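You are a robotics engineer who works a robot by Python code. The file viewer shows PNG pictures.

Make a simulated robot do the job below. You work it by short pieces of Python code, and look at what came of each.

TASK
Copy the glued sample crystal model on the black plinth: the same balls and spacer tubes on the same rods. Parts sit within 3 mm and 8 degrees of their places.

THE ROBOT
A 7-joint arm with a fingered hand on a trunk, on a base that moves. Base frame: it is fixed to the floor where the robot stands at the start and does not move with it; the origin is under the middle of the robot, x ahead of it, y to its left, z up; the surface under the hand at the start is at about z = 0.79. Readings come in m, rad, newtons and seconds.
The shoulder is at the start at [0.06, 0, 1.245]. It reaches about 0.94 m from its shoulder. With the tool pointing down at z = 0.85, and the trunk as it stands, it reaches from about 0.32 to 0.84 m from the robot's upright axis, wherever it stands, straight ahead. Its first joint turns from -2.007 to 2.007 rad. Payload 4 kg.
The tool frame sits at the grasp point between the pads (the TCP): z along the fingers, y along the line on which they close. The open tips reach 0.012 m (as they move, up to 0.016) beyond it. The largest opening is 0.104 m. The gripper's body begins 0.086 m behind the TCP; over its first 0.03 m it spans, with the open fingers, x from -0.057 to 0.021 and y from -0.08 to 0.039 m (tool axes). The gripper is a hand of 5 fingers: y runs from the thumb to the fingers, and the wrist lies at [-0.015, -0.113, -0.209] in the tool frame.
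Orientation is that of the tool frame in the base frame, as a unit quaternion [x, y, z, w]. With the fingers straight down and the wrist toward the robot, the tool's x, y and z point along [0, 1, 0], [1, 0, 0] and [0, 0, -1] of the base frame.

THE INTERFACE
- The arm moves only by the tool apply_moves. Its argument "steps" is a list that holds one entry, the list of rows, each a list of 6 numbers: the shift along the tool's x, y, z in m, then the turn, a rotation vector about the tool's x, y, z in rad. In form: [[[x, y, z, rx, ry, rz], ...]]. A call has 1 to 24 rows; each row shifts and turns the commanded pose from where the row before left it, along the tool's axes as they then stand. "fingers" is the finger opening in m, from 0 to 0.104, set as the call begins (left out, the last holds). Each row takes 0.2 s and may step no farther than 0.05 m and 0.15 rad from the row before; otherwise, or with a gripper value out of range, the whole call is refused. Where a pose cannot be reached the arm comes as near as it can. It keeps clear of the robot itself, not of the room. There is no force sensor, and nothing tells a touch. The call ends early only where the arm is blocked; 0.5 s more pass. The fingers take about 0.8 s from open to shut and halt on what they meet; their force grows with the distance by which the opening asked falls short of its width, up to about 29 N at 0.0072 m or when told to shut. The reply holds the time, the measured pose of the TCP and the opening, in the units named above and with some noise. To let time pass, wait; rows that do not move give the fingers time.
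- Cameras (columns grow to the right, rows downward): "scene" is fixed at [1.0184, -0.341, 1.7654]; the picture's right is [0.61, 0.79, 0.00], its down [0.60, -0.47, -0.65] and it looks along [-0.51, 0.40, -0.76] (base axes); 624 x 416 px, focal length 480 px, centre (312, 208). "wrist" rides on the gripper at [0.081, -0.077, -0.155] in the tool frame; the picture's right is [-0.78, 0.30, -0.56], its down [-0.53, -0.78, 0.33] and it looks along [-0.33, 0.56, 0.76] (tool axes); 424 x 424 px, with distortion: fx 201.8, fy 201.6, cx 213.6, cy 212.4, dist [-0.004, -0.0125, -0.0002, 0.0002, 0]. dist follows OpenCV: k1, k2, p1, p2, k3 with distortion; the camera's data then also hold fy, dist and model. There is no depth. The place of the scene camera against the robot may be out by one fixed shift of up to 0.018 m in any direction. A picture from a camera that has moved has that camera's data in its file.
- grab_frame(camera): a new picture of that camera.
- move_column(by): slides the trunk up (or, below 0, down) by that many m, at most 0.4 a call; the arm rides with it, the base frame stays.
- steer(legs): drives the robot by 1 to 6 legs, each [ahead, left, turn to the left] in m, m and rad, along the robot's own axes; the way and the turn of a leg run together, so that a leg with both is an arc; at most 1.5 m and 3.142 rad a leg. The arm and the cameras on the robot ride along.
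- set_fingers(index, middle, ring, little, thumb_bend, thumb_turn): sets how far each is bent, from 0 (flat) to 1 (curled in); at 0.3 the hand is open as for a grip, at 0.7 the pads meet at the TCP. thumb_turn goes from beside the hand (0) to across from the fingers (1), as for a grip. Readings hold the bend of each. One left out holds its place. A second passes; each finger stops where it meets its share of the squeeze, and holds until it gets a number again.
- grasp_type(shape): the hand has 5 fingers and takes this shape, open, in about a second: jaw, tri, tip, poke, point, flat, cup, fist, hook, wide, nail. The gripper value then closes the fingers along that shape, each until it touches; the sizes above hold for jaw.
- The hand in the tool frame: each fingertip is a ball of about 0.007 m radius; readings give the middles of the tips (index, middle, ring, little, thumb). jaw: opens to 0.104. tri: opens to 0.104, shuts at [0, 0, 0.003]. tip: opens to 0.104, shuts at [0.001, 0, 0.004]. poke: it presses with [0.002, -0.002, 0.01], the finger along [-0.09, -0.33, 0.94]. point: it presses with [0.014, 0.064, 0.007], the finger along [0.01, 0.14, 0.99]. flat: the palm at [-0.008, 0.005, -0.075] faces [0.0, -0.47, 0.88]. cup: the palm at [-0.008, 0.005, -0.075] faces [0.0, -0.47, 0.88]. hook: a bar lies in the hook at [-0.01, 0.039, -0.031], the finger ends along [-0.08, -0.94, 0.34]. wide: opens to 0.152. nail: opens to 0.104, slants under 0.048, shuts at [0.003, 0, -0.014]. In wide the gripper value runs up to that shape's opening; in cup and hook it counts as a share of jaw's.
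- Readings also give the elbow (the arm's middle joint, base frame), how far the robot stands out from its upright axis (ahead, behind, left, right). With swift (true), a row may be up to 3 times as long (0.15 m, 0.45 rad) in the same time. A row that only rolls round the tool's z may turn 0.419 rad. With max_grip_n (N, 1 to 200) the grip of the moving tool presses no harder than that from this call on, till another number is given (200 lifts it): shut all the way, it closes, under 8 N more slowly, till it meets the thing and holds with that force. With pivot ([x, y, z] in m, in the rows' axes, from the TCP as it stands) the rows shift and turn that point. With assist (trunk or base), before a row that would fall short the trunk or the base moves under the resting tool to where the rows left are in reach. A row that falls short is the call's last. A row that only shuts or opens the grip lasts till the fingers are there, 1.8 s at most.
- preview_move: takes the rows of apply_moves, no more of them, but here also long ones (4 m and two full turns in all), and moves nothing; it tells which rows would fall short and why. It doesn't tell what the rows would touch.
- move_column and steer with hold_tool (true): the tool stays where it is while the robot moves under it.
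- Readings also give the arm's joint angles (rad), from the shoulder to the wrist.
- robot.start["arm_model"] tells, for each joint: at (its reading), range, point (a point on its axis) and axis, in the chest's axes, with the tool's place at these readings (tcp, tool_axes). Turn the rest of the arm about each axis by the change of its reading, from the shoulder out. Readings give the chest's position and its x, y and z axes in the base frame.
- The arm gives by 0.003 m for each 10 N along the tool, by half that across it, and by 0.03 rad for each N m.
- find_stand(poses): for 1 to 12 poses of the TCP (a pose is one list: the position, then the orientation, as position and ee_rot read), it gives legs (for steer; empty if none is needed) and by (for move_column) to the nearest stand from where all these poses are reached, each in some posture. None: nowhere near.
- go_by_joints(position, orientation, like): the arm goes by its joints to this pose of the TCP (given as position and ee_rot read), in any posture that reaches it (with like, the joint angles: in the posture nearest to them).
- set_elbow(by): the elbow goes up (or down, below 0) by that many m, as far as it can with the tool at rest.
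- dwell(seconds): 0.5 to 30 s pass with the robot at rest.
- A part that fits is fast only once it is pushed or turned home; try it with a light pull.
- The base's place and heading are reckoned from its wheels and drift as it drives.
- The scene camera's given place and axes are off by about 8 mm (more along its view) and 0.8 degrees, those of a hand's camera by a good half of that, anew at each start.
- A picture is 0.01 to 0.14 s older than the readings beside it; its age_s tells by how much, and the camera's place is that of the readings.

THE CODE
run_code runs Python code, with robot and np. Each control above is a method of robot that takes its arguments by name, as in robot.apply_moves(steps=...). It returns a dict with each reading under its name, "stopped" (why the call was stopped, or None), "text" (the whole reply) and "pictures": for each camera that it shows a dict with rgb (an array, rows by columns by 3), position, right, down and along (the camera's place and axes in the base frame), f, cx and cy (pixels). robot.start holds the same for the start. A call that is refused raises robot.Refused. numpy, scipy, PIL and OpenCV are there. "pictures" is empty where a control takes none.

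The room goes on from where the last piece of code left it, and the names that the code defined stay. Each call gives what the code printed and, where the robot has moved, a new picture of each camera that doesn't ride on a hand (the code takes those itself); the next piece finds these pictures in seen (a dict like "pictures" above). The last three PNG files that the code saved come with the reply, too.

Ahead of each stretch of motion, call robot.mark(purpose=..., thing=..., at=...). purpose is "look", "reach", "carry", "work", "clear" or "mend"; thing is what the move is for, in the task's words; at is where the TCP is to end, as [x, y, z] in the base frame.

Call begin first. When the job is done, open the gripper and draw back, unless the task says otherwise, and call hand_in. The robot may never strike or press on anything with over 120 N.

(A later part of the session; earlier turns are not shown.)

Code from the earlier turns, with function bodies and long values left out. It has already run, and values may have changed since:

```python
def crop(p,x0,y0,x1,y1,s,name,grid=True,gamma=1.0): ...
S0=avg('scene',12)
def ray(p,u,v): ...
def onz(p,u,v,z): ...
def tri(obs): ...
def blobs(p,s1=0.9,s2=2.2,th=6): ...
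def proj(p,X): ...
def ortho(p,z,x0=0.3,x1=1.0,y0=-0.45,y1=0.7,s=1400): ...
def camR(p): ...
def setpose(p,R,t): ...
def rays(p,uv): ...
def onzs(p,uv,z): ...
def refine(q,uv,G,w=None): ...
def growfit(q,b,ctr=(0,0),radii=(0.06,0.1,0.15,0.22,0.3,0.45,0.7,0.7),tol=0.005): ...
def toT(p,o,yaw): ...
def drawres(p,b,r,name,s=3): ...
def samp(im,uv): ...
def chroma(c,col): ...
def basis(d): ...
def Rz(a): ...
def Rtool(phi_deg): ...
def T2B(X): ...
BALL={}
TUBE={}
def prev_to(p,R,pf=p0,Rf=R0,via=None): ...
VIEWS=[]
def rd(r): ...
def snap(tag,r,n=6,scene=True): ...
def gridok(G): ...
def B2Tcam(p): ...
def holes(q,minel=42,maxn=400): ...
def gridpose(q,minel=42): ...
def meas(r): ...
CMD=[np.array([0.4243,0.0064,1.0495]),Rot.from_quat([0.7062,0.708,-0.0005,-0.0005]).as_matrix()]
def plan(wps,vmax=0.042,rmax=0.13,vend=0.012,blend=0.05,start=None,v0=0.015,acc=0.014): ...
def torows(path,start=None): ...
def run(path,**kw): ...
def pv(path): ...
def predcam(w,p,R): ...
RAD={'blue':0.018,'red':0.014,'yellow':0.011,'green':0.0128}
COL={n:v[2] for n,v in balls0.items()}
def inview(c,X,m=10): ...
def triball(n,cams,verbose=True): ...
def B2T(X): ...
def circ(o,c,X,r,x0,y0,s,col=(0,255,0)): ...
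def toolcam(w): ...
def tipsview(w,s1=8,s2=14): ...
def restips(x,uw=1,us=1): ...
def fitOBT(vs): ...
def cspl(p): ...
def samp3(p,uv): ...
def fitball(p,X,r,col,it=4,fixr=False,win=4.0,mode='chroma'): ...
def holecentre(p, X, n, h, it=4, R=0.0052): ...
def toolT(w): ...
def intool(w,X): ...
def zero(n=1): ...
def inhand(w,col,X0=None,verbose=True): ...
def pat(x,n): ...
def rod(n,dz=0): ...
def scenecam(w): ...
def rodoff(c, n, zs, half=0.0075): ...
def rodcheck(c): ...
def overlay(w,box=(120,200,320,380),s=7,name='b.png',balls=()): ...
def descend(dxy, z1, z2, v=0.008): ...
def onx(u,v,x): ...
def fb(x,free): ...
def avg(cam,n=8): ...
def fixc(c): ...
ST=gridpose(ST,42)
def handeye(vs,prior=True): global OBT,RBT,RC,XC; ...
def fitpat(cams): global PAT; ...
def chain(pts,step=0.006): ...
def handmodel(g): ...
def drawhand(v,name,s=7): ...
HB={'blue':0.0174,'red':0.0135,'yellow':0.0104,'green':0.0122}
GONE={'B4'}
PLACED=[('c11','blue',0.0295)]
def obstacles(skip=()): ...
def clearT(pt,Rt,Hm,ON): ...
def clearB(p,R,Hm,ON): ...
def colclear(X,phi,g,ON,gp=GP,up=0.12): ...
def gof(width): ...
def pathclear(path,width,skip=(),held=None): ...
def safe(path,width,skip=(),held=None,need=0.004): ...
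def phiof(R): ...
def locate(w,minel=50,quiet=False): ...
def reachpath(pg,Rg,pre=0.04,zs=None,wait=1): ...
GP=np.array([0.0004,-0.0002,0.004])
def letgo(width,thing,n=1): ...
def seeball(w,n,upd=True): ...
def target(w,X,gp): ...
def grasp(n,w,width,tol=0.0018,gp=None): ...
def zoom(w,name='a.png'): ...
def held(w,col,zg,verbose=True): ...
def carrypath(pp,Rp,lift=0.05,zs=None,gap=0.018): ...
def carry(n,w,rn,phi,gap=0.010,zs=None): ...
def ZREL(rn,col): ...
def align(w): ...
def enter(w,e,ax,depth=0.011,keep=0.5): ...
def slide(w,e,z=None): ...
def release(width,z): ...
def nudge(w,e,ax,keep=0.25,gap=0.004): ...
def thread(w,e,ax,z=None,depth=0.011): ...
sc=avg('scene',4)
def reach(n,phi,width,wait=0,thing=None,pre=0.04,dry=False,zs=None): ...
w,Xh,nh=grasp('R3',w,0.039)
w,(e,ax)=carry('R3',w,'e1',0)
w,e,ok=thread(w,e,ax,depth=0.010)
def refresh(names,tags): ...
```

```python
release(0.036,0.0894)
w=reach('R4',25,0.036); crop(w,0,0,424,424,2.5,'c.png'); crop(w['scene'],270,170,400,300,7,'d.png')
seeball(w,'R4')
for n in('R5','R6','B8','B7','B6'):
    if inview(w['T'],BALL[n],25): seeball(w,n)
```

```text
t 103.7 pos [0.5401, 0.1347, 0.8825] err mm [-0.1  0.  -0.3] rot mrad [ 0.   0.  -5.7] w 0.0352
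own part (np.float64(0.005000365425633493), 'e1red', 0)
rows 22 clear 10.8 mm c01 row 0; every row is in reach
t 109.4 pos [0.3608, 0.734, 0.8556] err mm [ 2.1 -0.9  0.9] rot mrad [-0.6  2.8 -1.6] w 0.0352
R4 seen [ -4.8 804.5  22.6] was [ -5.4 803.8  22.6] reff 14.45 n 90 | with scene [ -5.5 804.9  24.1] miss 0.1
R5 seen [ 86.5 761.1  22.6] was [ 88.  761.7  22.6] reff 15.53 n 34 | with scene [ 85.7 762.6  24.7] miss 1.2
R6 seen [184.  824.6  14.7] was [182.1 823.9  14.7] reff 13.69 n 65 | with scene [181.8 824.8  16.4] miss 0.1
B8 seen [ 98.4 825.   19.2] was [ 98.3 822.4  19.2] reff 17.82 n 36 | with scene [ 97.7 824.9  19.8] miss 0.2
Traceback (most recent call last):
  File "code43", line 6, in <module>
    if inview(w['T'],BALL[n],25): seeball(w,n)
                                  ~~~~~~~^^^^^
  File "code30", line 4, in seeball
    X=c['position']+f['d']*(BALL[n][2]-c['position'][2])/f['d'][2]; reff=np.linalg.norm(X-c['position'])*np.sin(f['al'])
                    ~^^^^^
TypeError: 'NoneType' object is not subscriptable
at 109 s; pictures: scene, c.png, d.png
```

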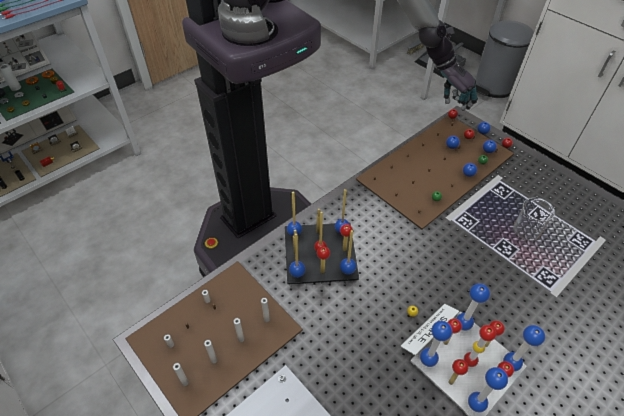

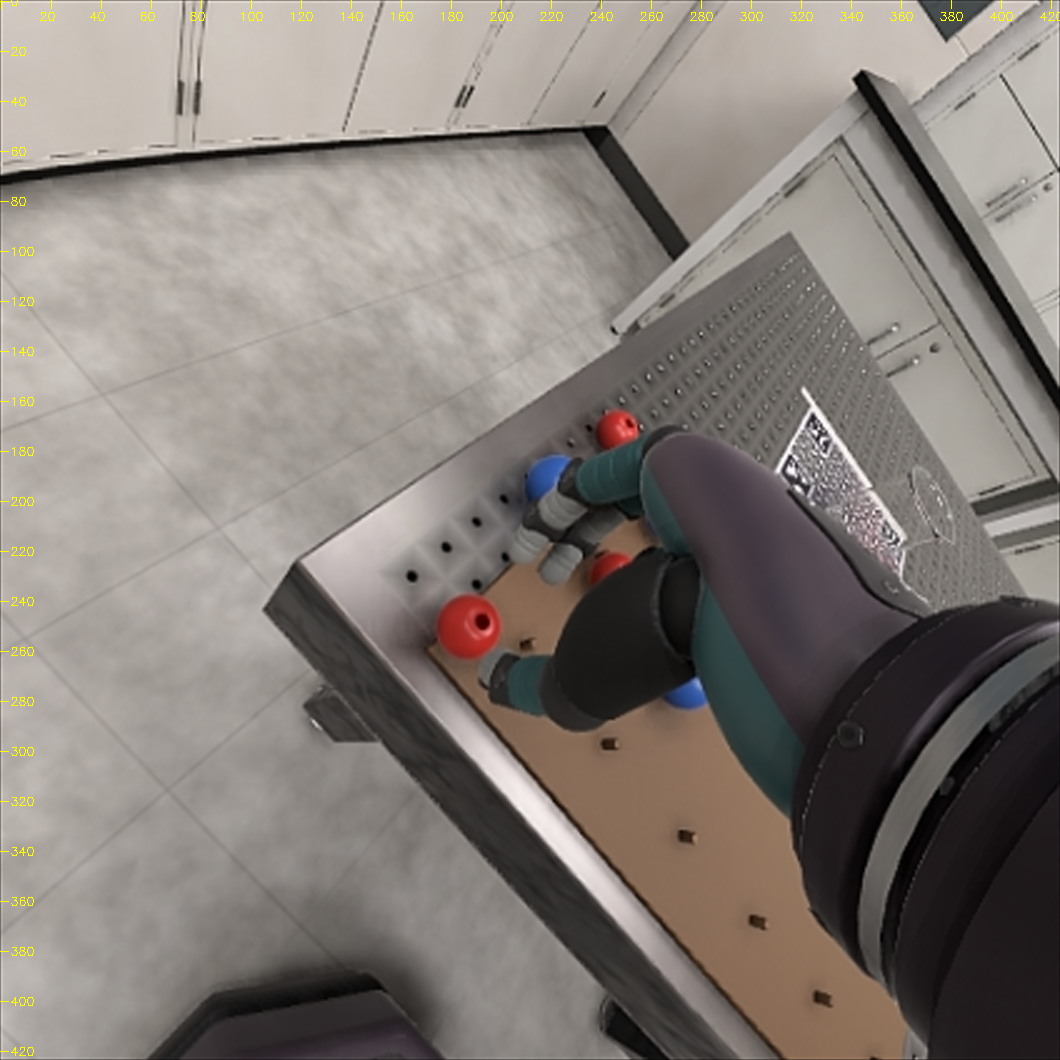

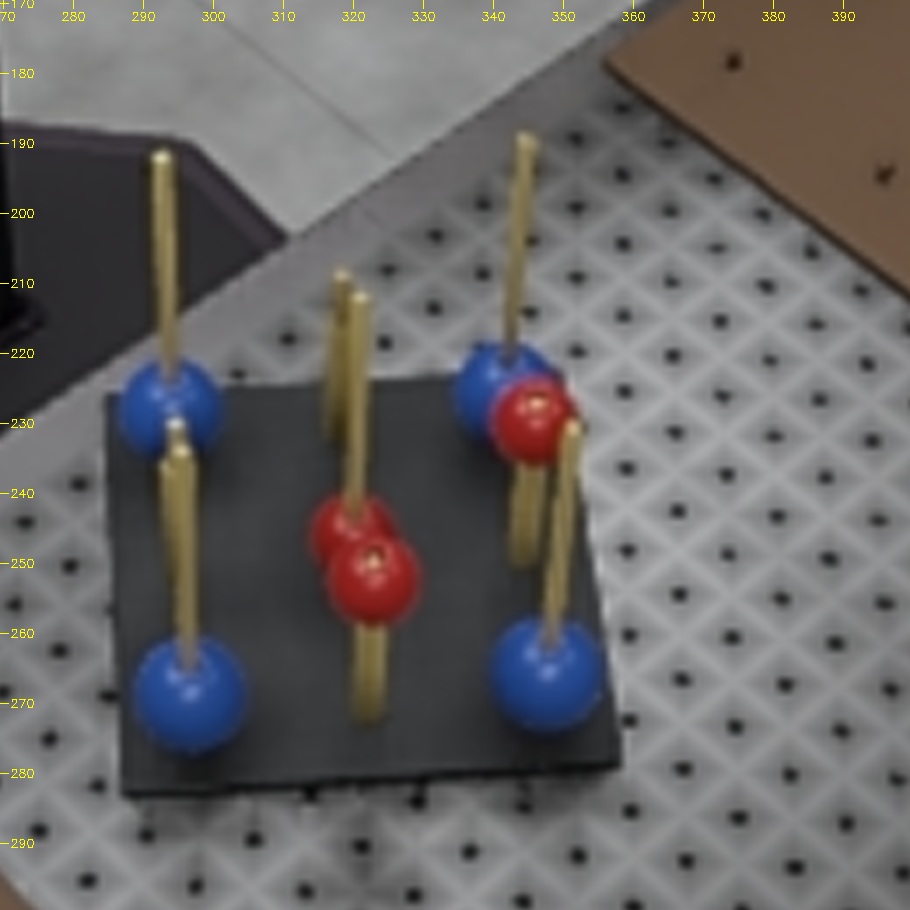

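```python
BALL['B8']=np.array([0.098,0.825,0.0192]); BALL['R6']=np.array([0.1825,0.8247,0.0147]); BALL['R5']=np.array([0.087,0.762,0.0226])
w,Xh,nh=grasp('R4',w,0.039); zoom(w)
assert np.degrees(np.linalg.norm(nh[:2]))<5
w,(e,ax)=carry('R4',w,'e0',0)
w,e,ok=thread(w,e,ax,depth=0.010)
```

```text
R4 seen [ -4.8 804.5  22.6] was [ -5.4 803.8  22.6] reff 14.45 n 90 | with scene [ -5.5 804.9  24.1] miss 0.1
rows 3 clear 22.9 mm pin row 2; every row is in reach
t 110.5 pos [0.3604, 0.7363, 0.8141] err mm [ 1.9  0.4 -0.4] rot mrad [ 2.1  3.4 -1.6] w 0.0381
R4 seen [ -6.  804.2  22.6] was [ -5.4 803.8  22.6] reff 14.34 n 90 | with scene [ -6.1 804.8  23.7] miss 0.7
off centre mm [ 0.  -2.6 -0.6]
t 111.0 pos [0.3579, 0.7354, 0.8146] err mm [ 1.7  0.6 -0.5] rot mrad [-0.6  2.8 -1.6] w 0.0381
R4 seen [ -4.6 804.1  22.6] was [ -5.4 803.8  22.6] reff 14.39 n 90 | with scene [ -5.5 804.7  24.2] miss 0.2
off centre mm [-0.7  1.3 -0.1]
in hand [-0.51  1.26  4.19] uv [208.83 242.43] n 90 mad 0.07 tilt deg [ 0.7 -0.2] hole r 3.6 0.23
t 112.2 pos [0.3578, 0.7355, 0.8147] err mm [ 1.6  0.7 -0.4] rot mrad [-0.6  2.8 -1.6] w 0.0211
[[0.0086, 0.0189, 0.0041], [-0.0082, 0.0176, 0.0042], [-0.0003, -0.0176, 0.0034]]
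in hand [-0.42  1.56  4.33] uv [208.78 242.16] n 70 mad 0.1 tilt deg [0.2 0.2] hole r 3.4 0.25
held [-0.25  1.38  3.98] depth votes [ 0.  -0.5 -0.6] uv [208.78 242.16] n 70 tilt [0.2 0.2]
rows 21 clear 8.2 mm e0 row 20; every row is in reach
t 117.1 pos [0.457, 0.1178, 0.9159] err mm [ 1.8 -1.1  1.3] rot mrad [-1.4 -1.4  0. ] w 0.0213
holes 51 rms 0.083 cam-pred mm [-0.   0.1 -1.2] mrad [-1.5 -1.9  0.6] used
held [-0.29  0.97  3.39] depth votes [ 0.   1.7 -0.6] uv [209.   242.41] n 50 tilt [ 1.5 -0. ]
ball-rod mm [ 1.64 -1.33 24.48] axis deg [-0.1  1.6]
 c00 0.01(10,w6.0) c01 0.17(8,w5.8) c11 0.02(10,w5.9) mid 0.14(5,w10.0) e0 0.16(3,w6.0)
t 118.5 pos [0.4561, 0.1187, 0.9073] err mm [ 2.2 -1.4 -0.3] rot mrad [-1.4 -1.4  0. ] w 0.0213
holes 48 rms 0.079 cam-pred mm [-1.2  0.5 -0.3] mrad [-1.9 -1.2  0.2] used
held [-0.17  0.89  3.34] depth votes [0.  2.6 0.4] uv [208.91 242.41] n 60 tilt [1.2 0.2]
ball-rod mm [-0.6   0.08 16.87] axis deg [0.1 1.4]
 c00 0.10(10,w5.7) c01 0.18(8,w5.8) c11 0.02(10,w5.9) mid 0.62(3,w6.8) e0 0.23(1,w6.2)
t 119.8 pos [0.4545, 0.1198, 0.8945] err mm [-0.7 -0.   0.4] rot mrad [-1.4 -1.4  0. ] w 0.0213
holes 45 rms 0.079 cam-pred mm [0.2 1.1 0.1] mrad [-2.  -1.8 -0.1] used
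held [-0.8   1.53  3.2 ] depth votes [ 0.   1.4 -2.2] uv [209.68 242.14] n 69 tilt [ 3.3 -0.1]
ball-rod mm [-0.08  1.18  4.62] axis deg [-0.1  3.4]
 c00 -0.01(9,w5.8) c01 0.15(7,w5.8) c11 -0.02(10,w5.9) mid 0.26(3,w6.3)
shift in hand 0.9 mm, tilt change 2.1, dz 0.4 ENTERED
clear (np.float64(0.013137839814893384), 'mid', 1)
t 120.7 pos [0.4559, 0.1195, 0.884] err mm [ 0.7 -0.3  2. ] rot mrad [-1.4 -1.4 -0. ] w 0.0214
held [-0.69  1.37  3.18] depth votes [ 0.   2.3 -0.9] uv [209.55 242.21] n 70 tilt [-0.4  2.5]
ball-rod [-0.29  0.84 -7.24] z 0.0913
at 121 s; pictures: scene, a.png, b.png
```

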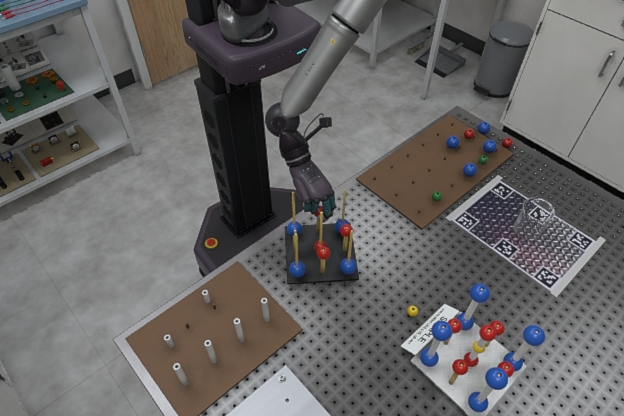

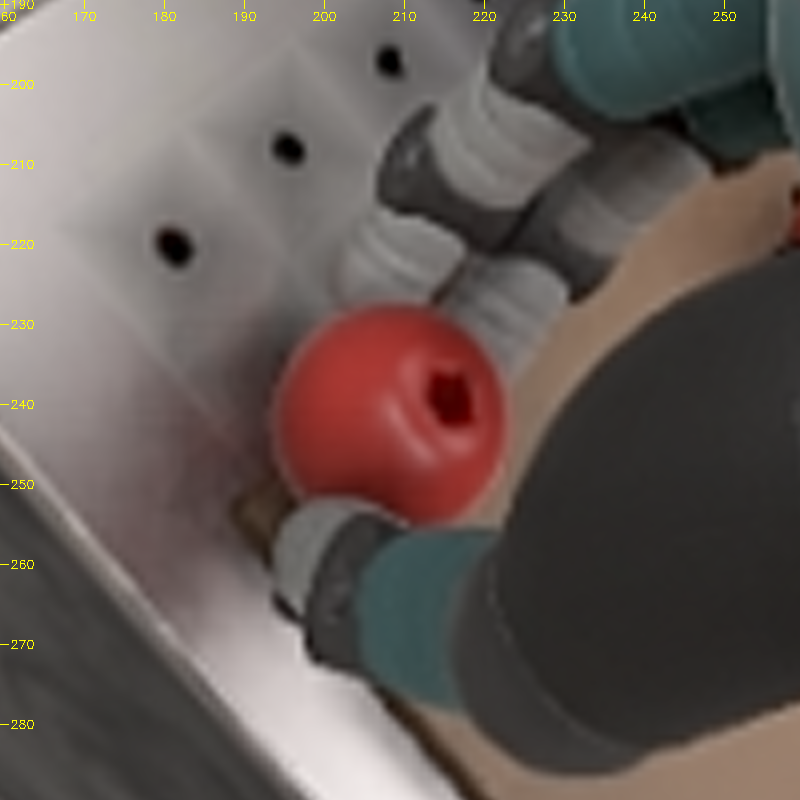

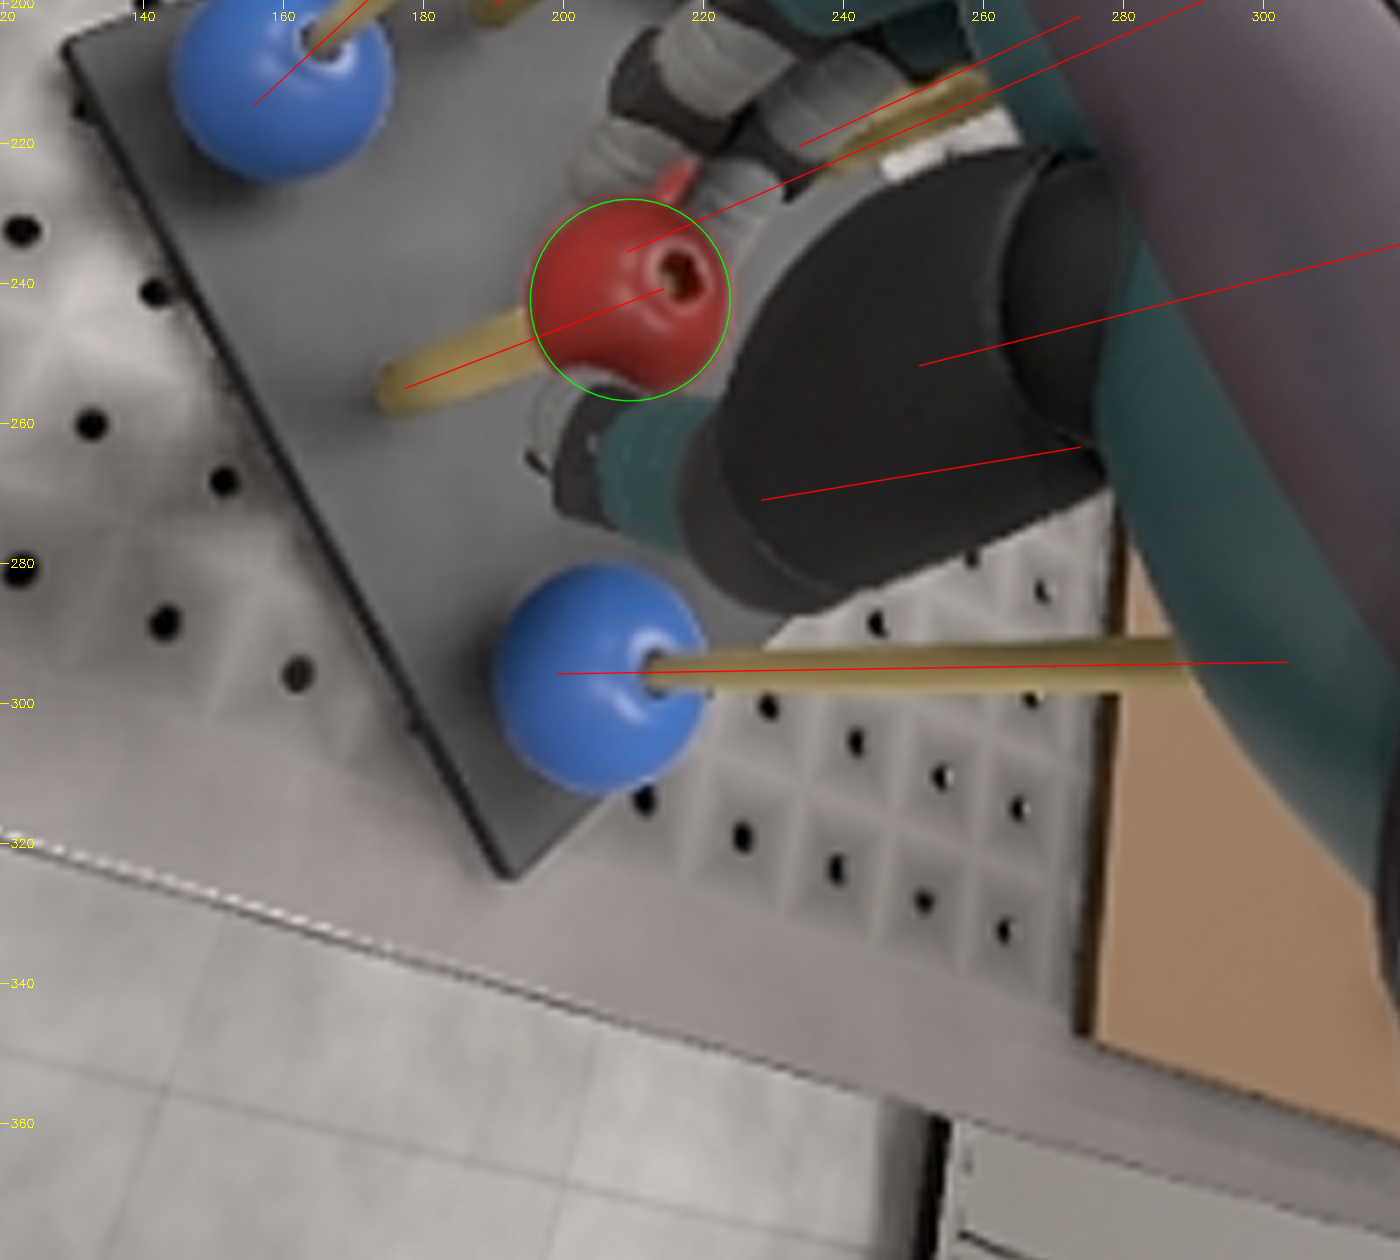

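```python
v=[v for v in VIEWS if v['tag']=='pre R4'][0]
print(onz(v['T'],171,259.5,0.009),onz(v['T'],204,227,0.009),onz(ST,512.7,152.3,0.009),onz(ST,490,139.3,0.009),onz(ST,421.5,228,0.009),onz(ST,355.8,178,0.009))
_obst=obstacles
def obstacles(skip=()):
    O,N=_obst(skip); E=[(x,0.8075,0.0,0.007,0.002) for x in np.arange(-0.014,0.212,0.003)]
    return np.vstack([O,E]),N+['matedge']*len(E)
phis=list(range(-30,46,5)); print('     ',' '.join('%4d'%p for p in phis))
for n in('R6','R5'):
    ON=obstacles([n]); print('%5s'%n,' '.join('%4.1f'%(1000*colclear(BALL[n],p,RAD[COL[n]]+0.0125,ON,gp=GP+[0,0,0.001])[0]) for p in phis))
```

```text
[-0.02119944  0.80761506  0.009     ] [0.04307433 0.80741499 0.009     ] [0.21571188 0.8071502  0.009     ] [0.13801145 0.8055414  0.009     ] [0.21846327 0.38735254 0.009     ] [-0.01775477  0.38805128  0.009     ]
       -30  -25  -20  -15  -10   -5    0    5   10   15   20   25   30   35   40   45
   R6  0.9  0.1 -0.4 -0.8 -0.5 -0.0  1.1  2.6  4.3  5.1  3.4  1.9  0.8  0.1 -0.3 -0.2
   R5 14.3 12.7 11.6 11.2 11.4 10.4  9.1  7.8  6.7  5.7  4.8  4.2  3.8  3.6  3.8  4.2
at 121 s; pictures: none, as the robot has not moved
```

```python
release(0.036,0.0894)
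w=reach('R6',13,0.036); crop(w,0,0,424,424,2.5,'c.png'); crop(w['scene'],270,170,400,300,7,'d.png')
w,Xh,nh=grasp('R6',w,0.038,gp=GP+[0,0,0.0007],tol=0.0022)
assert np.degrees(np.linalg.norm(nh[:2]))<5
w,(e,ax)=carry('R6',w,'e3',0)
w,e,ok=thread(w,e,ax,depth=0.010)
```

```text
t 122.1 pos [0.4546, 0.1215, 0.8825] err mm [-0.6  1.7  0.5] rot mrad [-1.4 -1.4 -0. ] w 0.0355
own part (np.float64(0.004250734552057753), 'e0red', 0)
rows 23 clear 13.7 mm mid row 0; every row is in reach
t 128.0 pos [0.5464, 0.7697, 0.8473] err mm [1.8 1.2 0.6] rot mrad [-0.3  2.8 -1.5] w 0.0355
R6 seen [181.1 824.5  14.7] was [182.5 824.7  14.7] reff 14.41 n 78 | with scene [181.1 825.1  15.8] miss 0.6
rows 3 clear 4.8 mm matedge row 2; every row is in reach
t 128.9 pos [0.5452, 0.7694, 0.8073] err mm [2.6 1.5 0.1] rot mrad [-0.3  2.8 -1.5] w 0.0364
R6 seen [181.6 825.   14.7] was [182.5 824.7  14.7] reff 14.33 n 86 | with scene [181.3 825.5  15.7] miss 0.3
off centre mm [-0.3 -1.6 -0.1]
in hand [-0.39 -1.26  5.65] uv [207.18 244.84] n 86 mad 0.07 tilt deg [-1.3  0.2] hole r 3.5 0.17
t 130.1 pos [0.5448, 0.7693, 0.8071] err mm [ 2.2  1.4 -0.1] rot mrad [-0.3  2.8 -1.5] w 0.0202
[[0.009, 0.0154, 0.0039], [-0.0083, 0.0168, 0.0044], [-0.0005, -0.02, 0.0034]]
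in hand [-0.87 -0.03  5.48] uv [208.02 243.97] n 71 mad 0.06 tilt deg [-0.9  1.5] hole r 3.7 0.19
held [-0.32 -0.6   4.35] depth votes [ 0.  -1.3 -2.3] uv [208.02 243.97] n 71 tilt [-0.9  1.5]
rows 24 clear 8.2 mm e3 row 23; every row is in reach
t 136.8 pos [0.4732, 0.0367, 0.9163] err mm [-0.6  1.   1.3] rot mrad [ 0.   0.  -5.7] w 0.0187
holes 39 rms 0.083 cam-pred mm [ 0.3 -0.9 -0.1] mrad [-0.3  1.7  3.4] used
held [-0.4  -0.69  4.22] depth votes [0.  0.9 0.5] uv [208.13 244.06] n 66 tilt [-0.4 -0. ]
ball-rod mm [-0.35  0.29 24.76] axis deg [-0.  -0.4]
 c00 0.22(9,w6.0) c01 0.05(10,w5.9) c11 0.10(10,w5.9) mid 0.26(8,w5.8) e3 0.16(2,w6.2)
t 138.2 pos [0.4732, 0.0362, 0.8941] err mm [-0.8  0.5 -0. ] rot mrad [ 0.   0.  -2.8] w 0.0187
holes 30 rms 0.09 cam-pred mm [0.4 0.2 0.9] mrad [-1.4  1.9  0.6] NOT used
held [-0.46 -0.59  4.22] depth votes [ 0.   0.5 -0.3] uv [208.21 244.  ] n 66 tilt [-0.2 -0.2]
ball-rod mm [-0.56  0.4   2.73] axis deg [-0.2 -0.3]
 c00 0.23(10,w6.0) c01 0.19(10,w5.9) c11 0.16(10,w5.9) c10 -0.10(2,w5.6) mid 0.32(7,w5.9)
shift in hand 0.1 mm, tilt change 0.3, dz -0.0 ENTERED
clear (np.float64(0.010070864212772479), 'c00', 1)
t 139.1 pos [0.4737, 0.0364, 0.8853] err mm [-0.3  0.7  1.4] rot mrad [ 0.   0.  -2.8] w 0.0187
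held [-0.35 -0.81  4.11] depth votes [0.  1.4 0.4] uv [208.11 244.12] n 63 tilt [-0.2  0.5]
ball-rod [-0.26  0.7  -5.95] z 0.0926
at 139 s; pictures: scene, c.png, d.png, b.png
```

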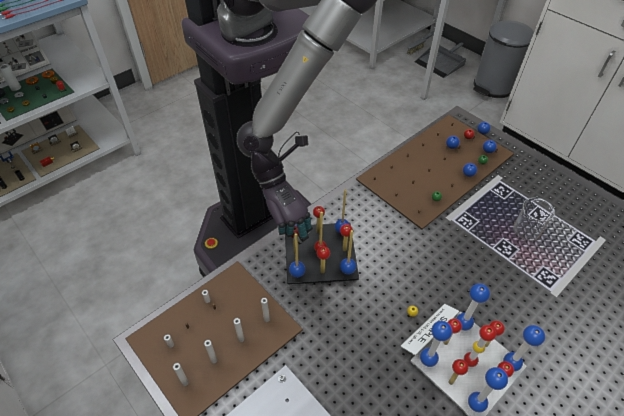

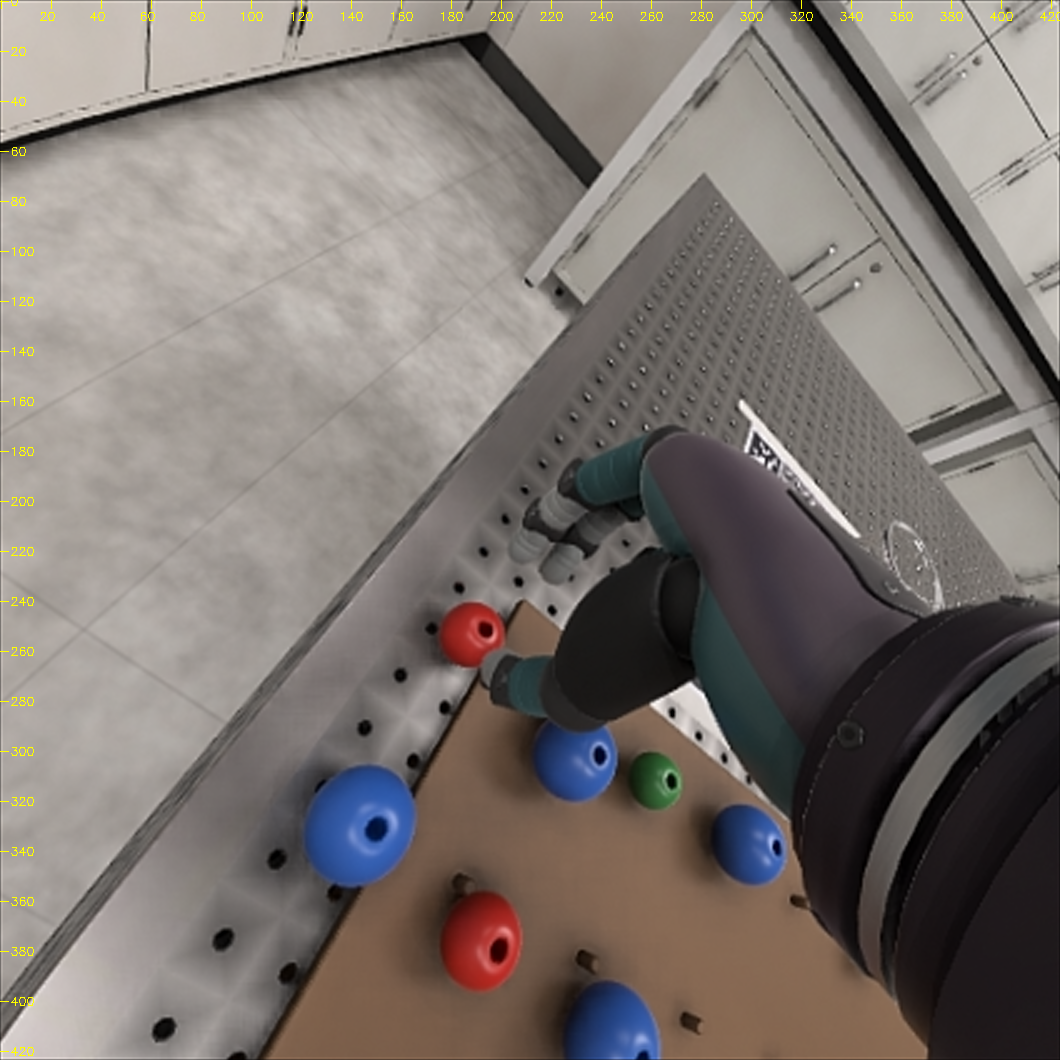

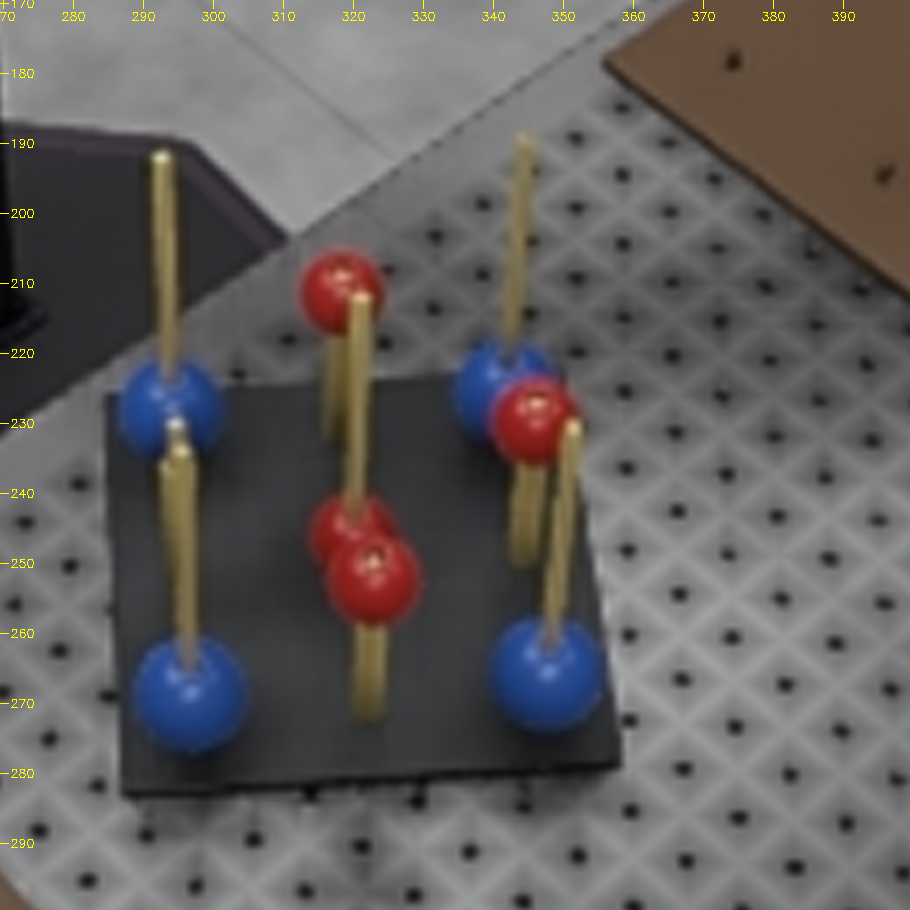

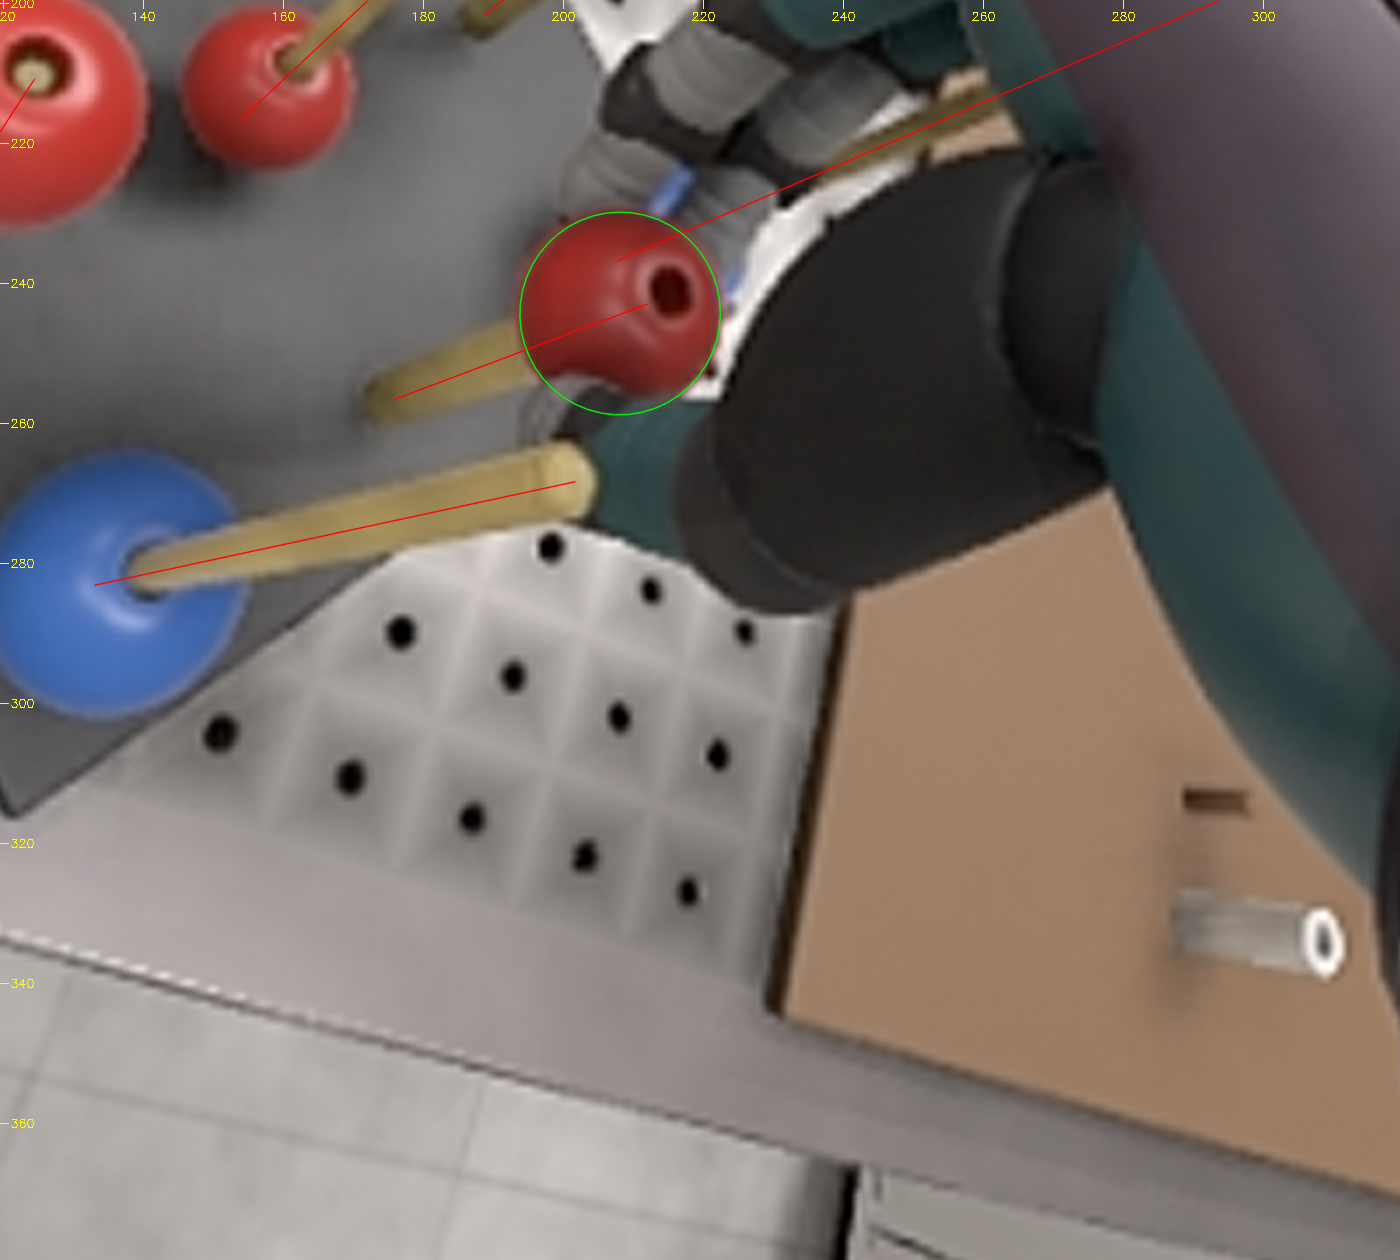

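```python
refresh(['B5','B7','B8','R5','G2'],['pre R6','at R6'])
def ringcentre(c,A,n=np.array([0,0,1.])):
    return holecentre(c,A,n,0.0,R=0.0056)
for n in TUBE:
    obs=[]
    for v in VIEWS:
        c=v['T']
        if not v.get('grid',True) or not inview(c,TUBE[n],15): continue
        d=TUBE[n]-c['position']
        if -d[2]/np.linalg.norm(d)<0.55: continue
        try: H,rad,dk=ringcentre(c,TUBE[n])
        except Exception: continue
        if np.isfinite(H).all() and dk<0.55 and 0.0022<rad<0.004 and samp3(c,proj(c,H+[0.005,0,0])).min()>190: obs.append((c,*proj(c,H)[0]))
    c=setpose(S0,camR(ST),ST['position']); H,rad,dk=ringcentre(c,TUBE[n]); obs+=[(c,*proj(c,H)[0])]
    X,e=tri(obs); print(n,len(obs),(X*1000).round(1),np.round(np.array(e)*1000,1),round(rad*1000,1)); TUBE[n]=X
v=[v for v in VIEWS if v['tag']=='down c10'][0]; crop(v,250,315,310,375,14,'a.png')
v=[v for v in VIEWS if v['tag']=='hover e2'][0]; crop(v,235,285,325,355,14,'b.png')
phis=list(range(-90,31,10)); print('     ',' '.join('%4d'%p for p in phis))
for n in TUBE:
    ON=obstacles([n]); X=TUBE[n]-[0,0,0.022 if n[0]=='T' else 0.012]; print('%5s'%n,' '.join('%4d'%(1000*colclear(X,p,0.021,ON)[0]) for p in phis))
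    print('      ',' '.join('  ok' if prev_to(T2B(X)+[0,0,0.004],Rtool(p),*CMD,via=[(CMD[0]+[0,0,0.12],CMD[1])]).startswith('every') else '  --' for p in phis))
```

```text
B5 pre R6 [180.  635.5  27.2] was [181.8 634.3  27.2] r 18.46
B7 pre R6 [160.9 757.5  27.2] was [162.6 756.5  27.2] r 18.44
B7 at R6 [161.5 758.2  27.2] was [162.6 756.5  27.2] r 18.45
B8 pre R6 [ 96.9 824.6  19.2] was [ 98.  825.   19.2] r 18.58
B8 at R6 [ 97.8 825.   19.2] was [ 98.  825.   19.2] r 18.53
R5 pre R6 [ 85.9 762.4  22.6] was [ 87.  762.   22.6] r 14.49
R5 at R6 [ 86.8 763.2  22.6] was [ 87.  762.   22.6] r 14.56
T1 9 [153.8 -66.9  91.8] [0.3 0.2 0.2 0.4 0.3 0.2 0.2 0.1 0.2] 2.8
T2 4 [ 153.9 -136.7   91.7] [0.4 0.4 0.2 0.1] 2.8
T3 2 [ 153.6 -206.7   91.5] [0.2 0.2] 2.9
T4 2 [ 153.6 -276.7   91.5] [0.2 0.2] 2.8
S1 10 [  26.9 -137.6   44. ] [0.3 0.  0.2 0.  0.3 0.1 0.1 0.2 0.1 0.1] 2.8
S2 4 [  63.6 -255.6   43.5] [0.2 0.4 0.2 0.3] 2.7
       -90  -80  -70  -60  -50  -40  -30  -20  -10    0   10   20   30
   T1   15   12   12   15   20   21   21   20   20   23   25   26   30
         ok   ok   ok   ok   ok   ok   ok   ok   ok   ok   ok   ok   ok
   T2   15   12   12   15   20   21   22   20   21   23   25   27   30
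         ok   ok   ok   ok   ok   ok   ok   ok   ok   ok   ok   ok   ok
   T3   15   12   12   15   20   21   21   20   20   23   25   26   30
         ok   ok   ok   ok   ok   ok   ok   ok   ok   ok   ok   ok   --
   T4   22   21   22   24   28   33   38   44   49   52   48   44   38
         ok   ok   ok   ok   ok   ok   ok   ok   ok   --   --   --   --
   S1   24   21   18   15   12    9    7    6    6    7    7    6    5
         ok   ok   ok   ok   ok   ok   ok   ok   ok   ok   ok   ok   ok
   S2   23   22   22   23   25   28   31   32   32   30   31   34   33
         ok   ok   ok   ok   ok   ok   ok   ok   ok   ok   ok   ok   --
at 139 s; pictures: scene, a.png, b.png
```

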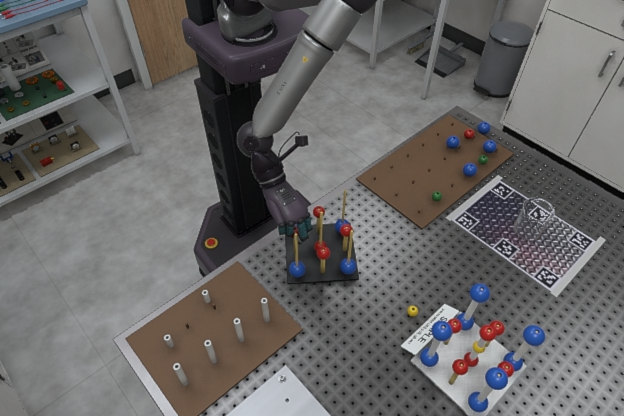

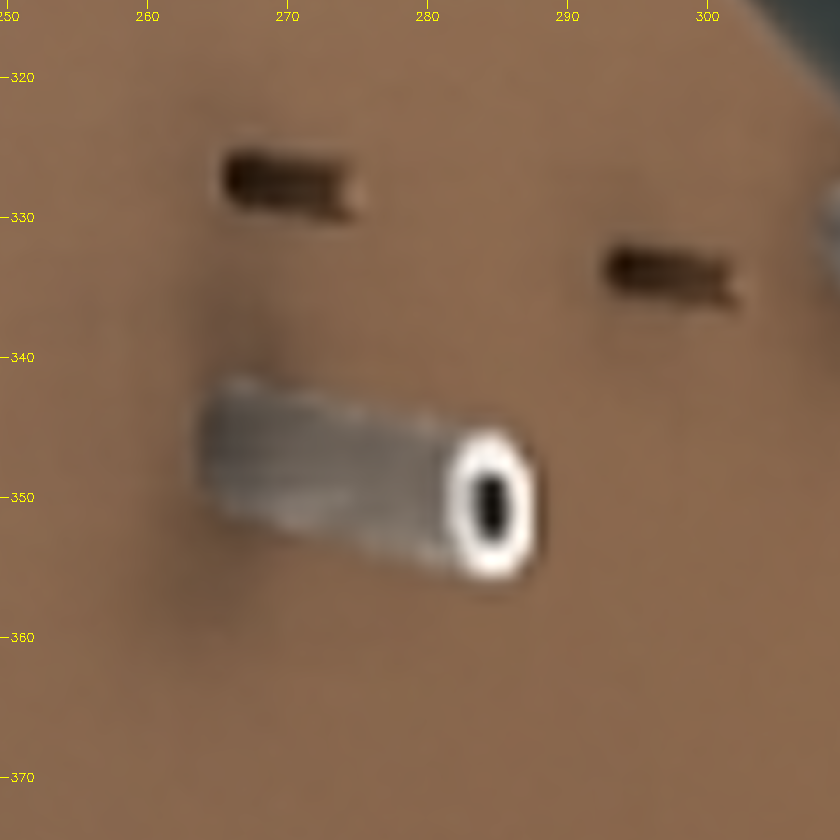

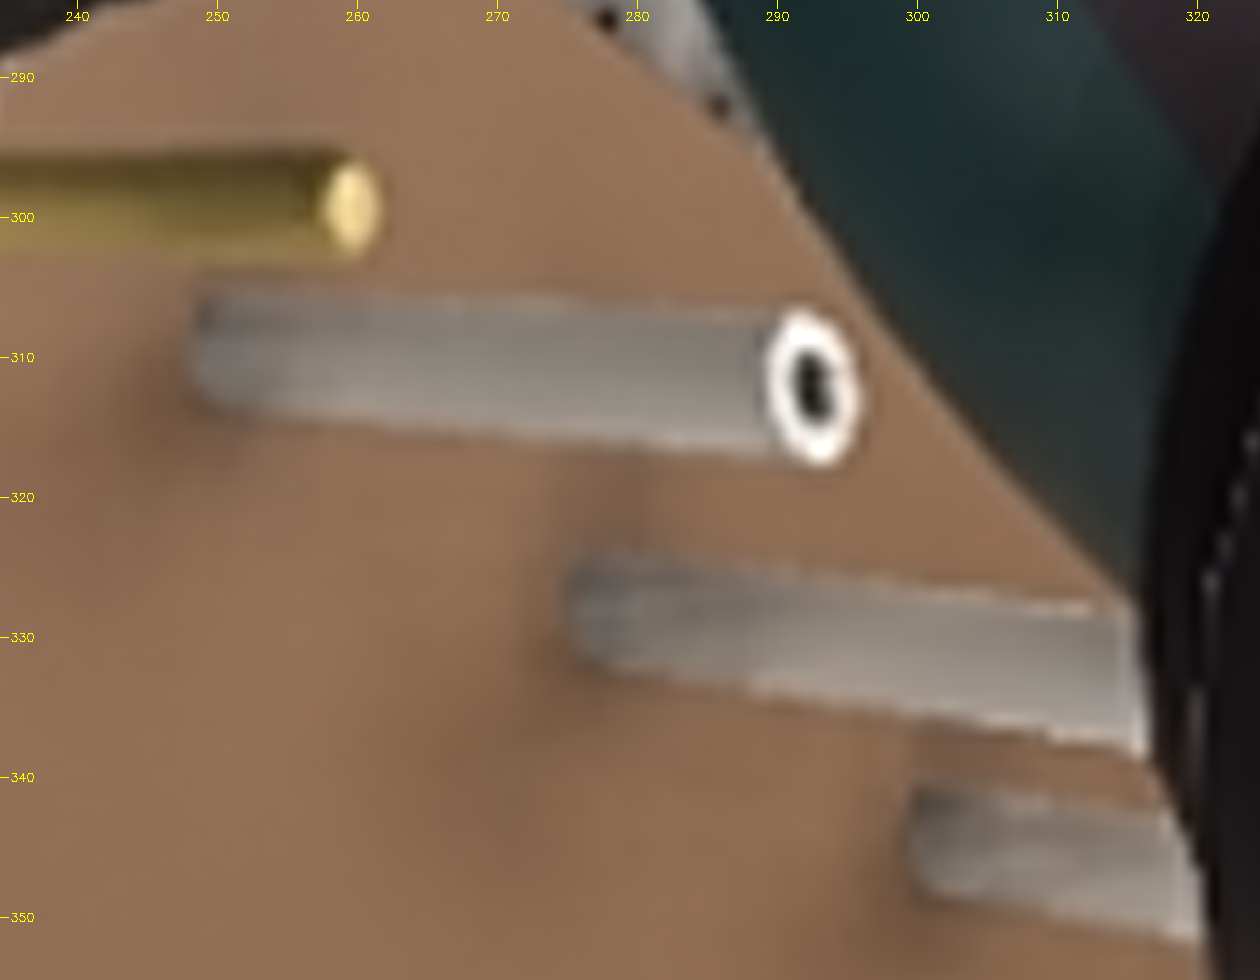

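```python
HB['blue']=0.018
_obst2=obstacles
def obstacles(skip=()):
    O,N=_obst2(skip); E=[(x,y,0.008,0.023,0.0025) for x,y in((0.054,-0.137),(0.054,-0.207))]+[(TUBE[n][0],TUBE[n][1],0.008,0.023,0.0025) for n in TUBE if n[0]=='T' and n in GONE and n not in skip]
    return np.vstack([O,E]),N+['tubepin']*len(E)
TL={n:(0.0833 if n[0]=='T' else 0.0354) for n in TUBE}; TG={n:(0.022 if n[0]=='T' else 0.012) for n in TUBE}
GPT=np.array([0.0,0.0008,0.004])
def reachtube(n,phi,width,pre=None):
    pre=pre or TG[n]+0.02
    Rg=Rtool(phi); pg=T2B(TUBE[n]-[0,0,TG[n]])-Rg@GPT; path=reachpath(pg,Rg,pre=pre,wait=0)
    last=PLACED[-1][0]+PLACED[-1][1]; print('own part',pathclear(path,width)); safe(path,width,skip=[last],need=0.005)
    robot.mark(purpose='reach',thing='spacer tube',at=[float(x) for x in pg])
    r=run(path,fingers=width); w=snap('pre '+n,r); locate(w); return w
release(0.036,0.0894)
w=reachtube('S1',-65,0.036)
H,rad,dk=ringcentre(w['T'],TUBE['S1']); print(H*1000,rad,dk)
crop(w,0,0,424,424,2.5,'c.png'); crop(w['scene'],270,170,400,300,7,'d.png'); zoom(w)
```

```text
t 140.7 pos [0.4736, 0.0366, 0.8854] err mm [-0.4  0.9  1.5] rot mrad [ 0.   0.  -2.8] w 0.0337
own part (np.float64(0.00482684413624276), 'e3red', 0)
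rows 16 clear 10.3 mm c00 row 0; every row is in reach
t 144.5 pos [0.4548, -0.2011, 0.8561] err mm [ 0.1 -0.  -0.7] rot mrad [ 1.5  2.4 -3.1] w 0.0337
holes 8 rms 0.052 cam-pred mm [-3.4 -2.6  1.3] mrad [ 10.7 -12.5  -0.4] NOT used
[  27.68708044 -136.90706807   43.99029022] 0.0033839625837337444 0.1891501730911516
at 144 s; pictures: scene, c.png, d.png, a.png
```

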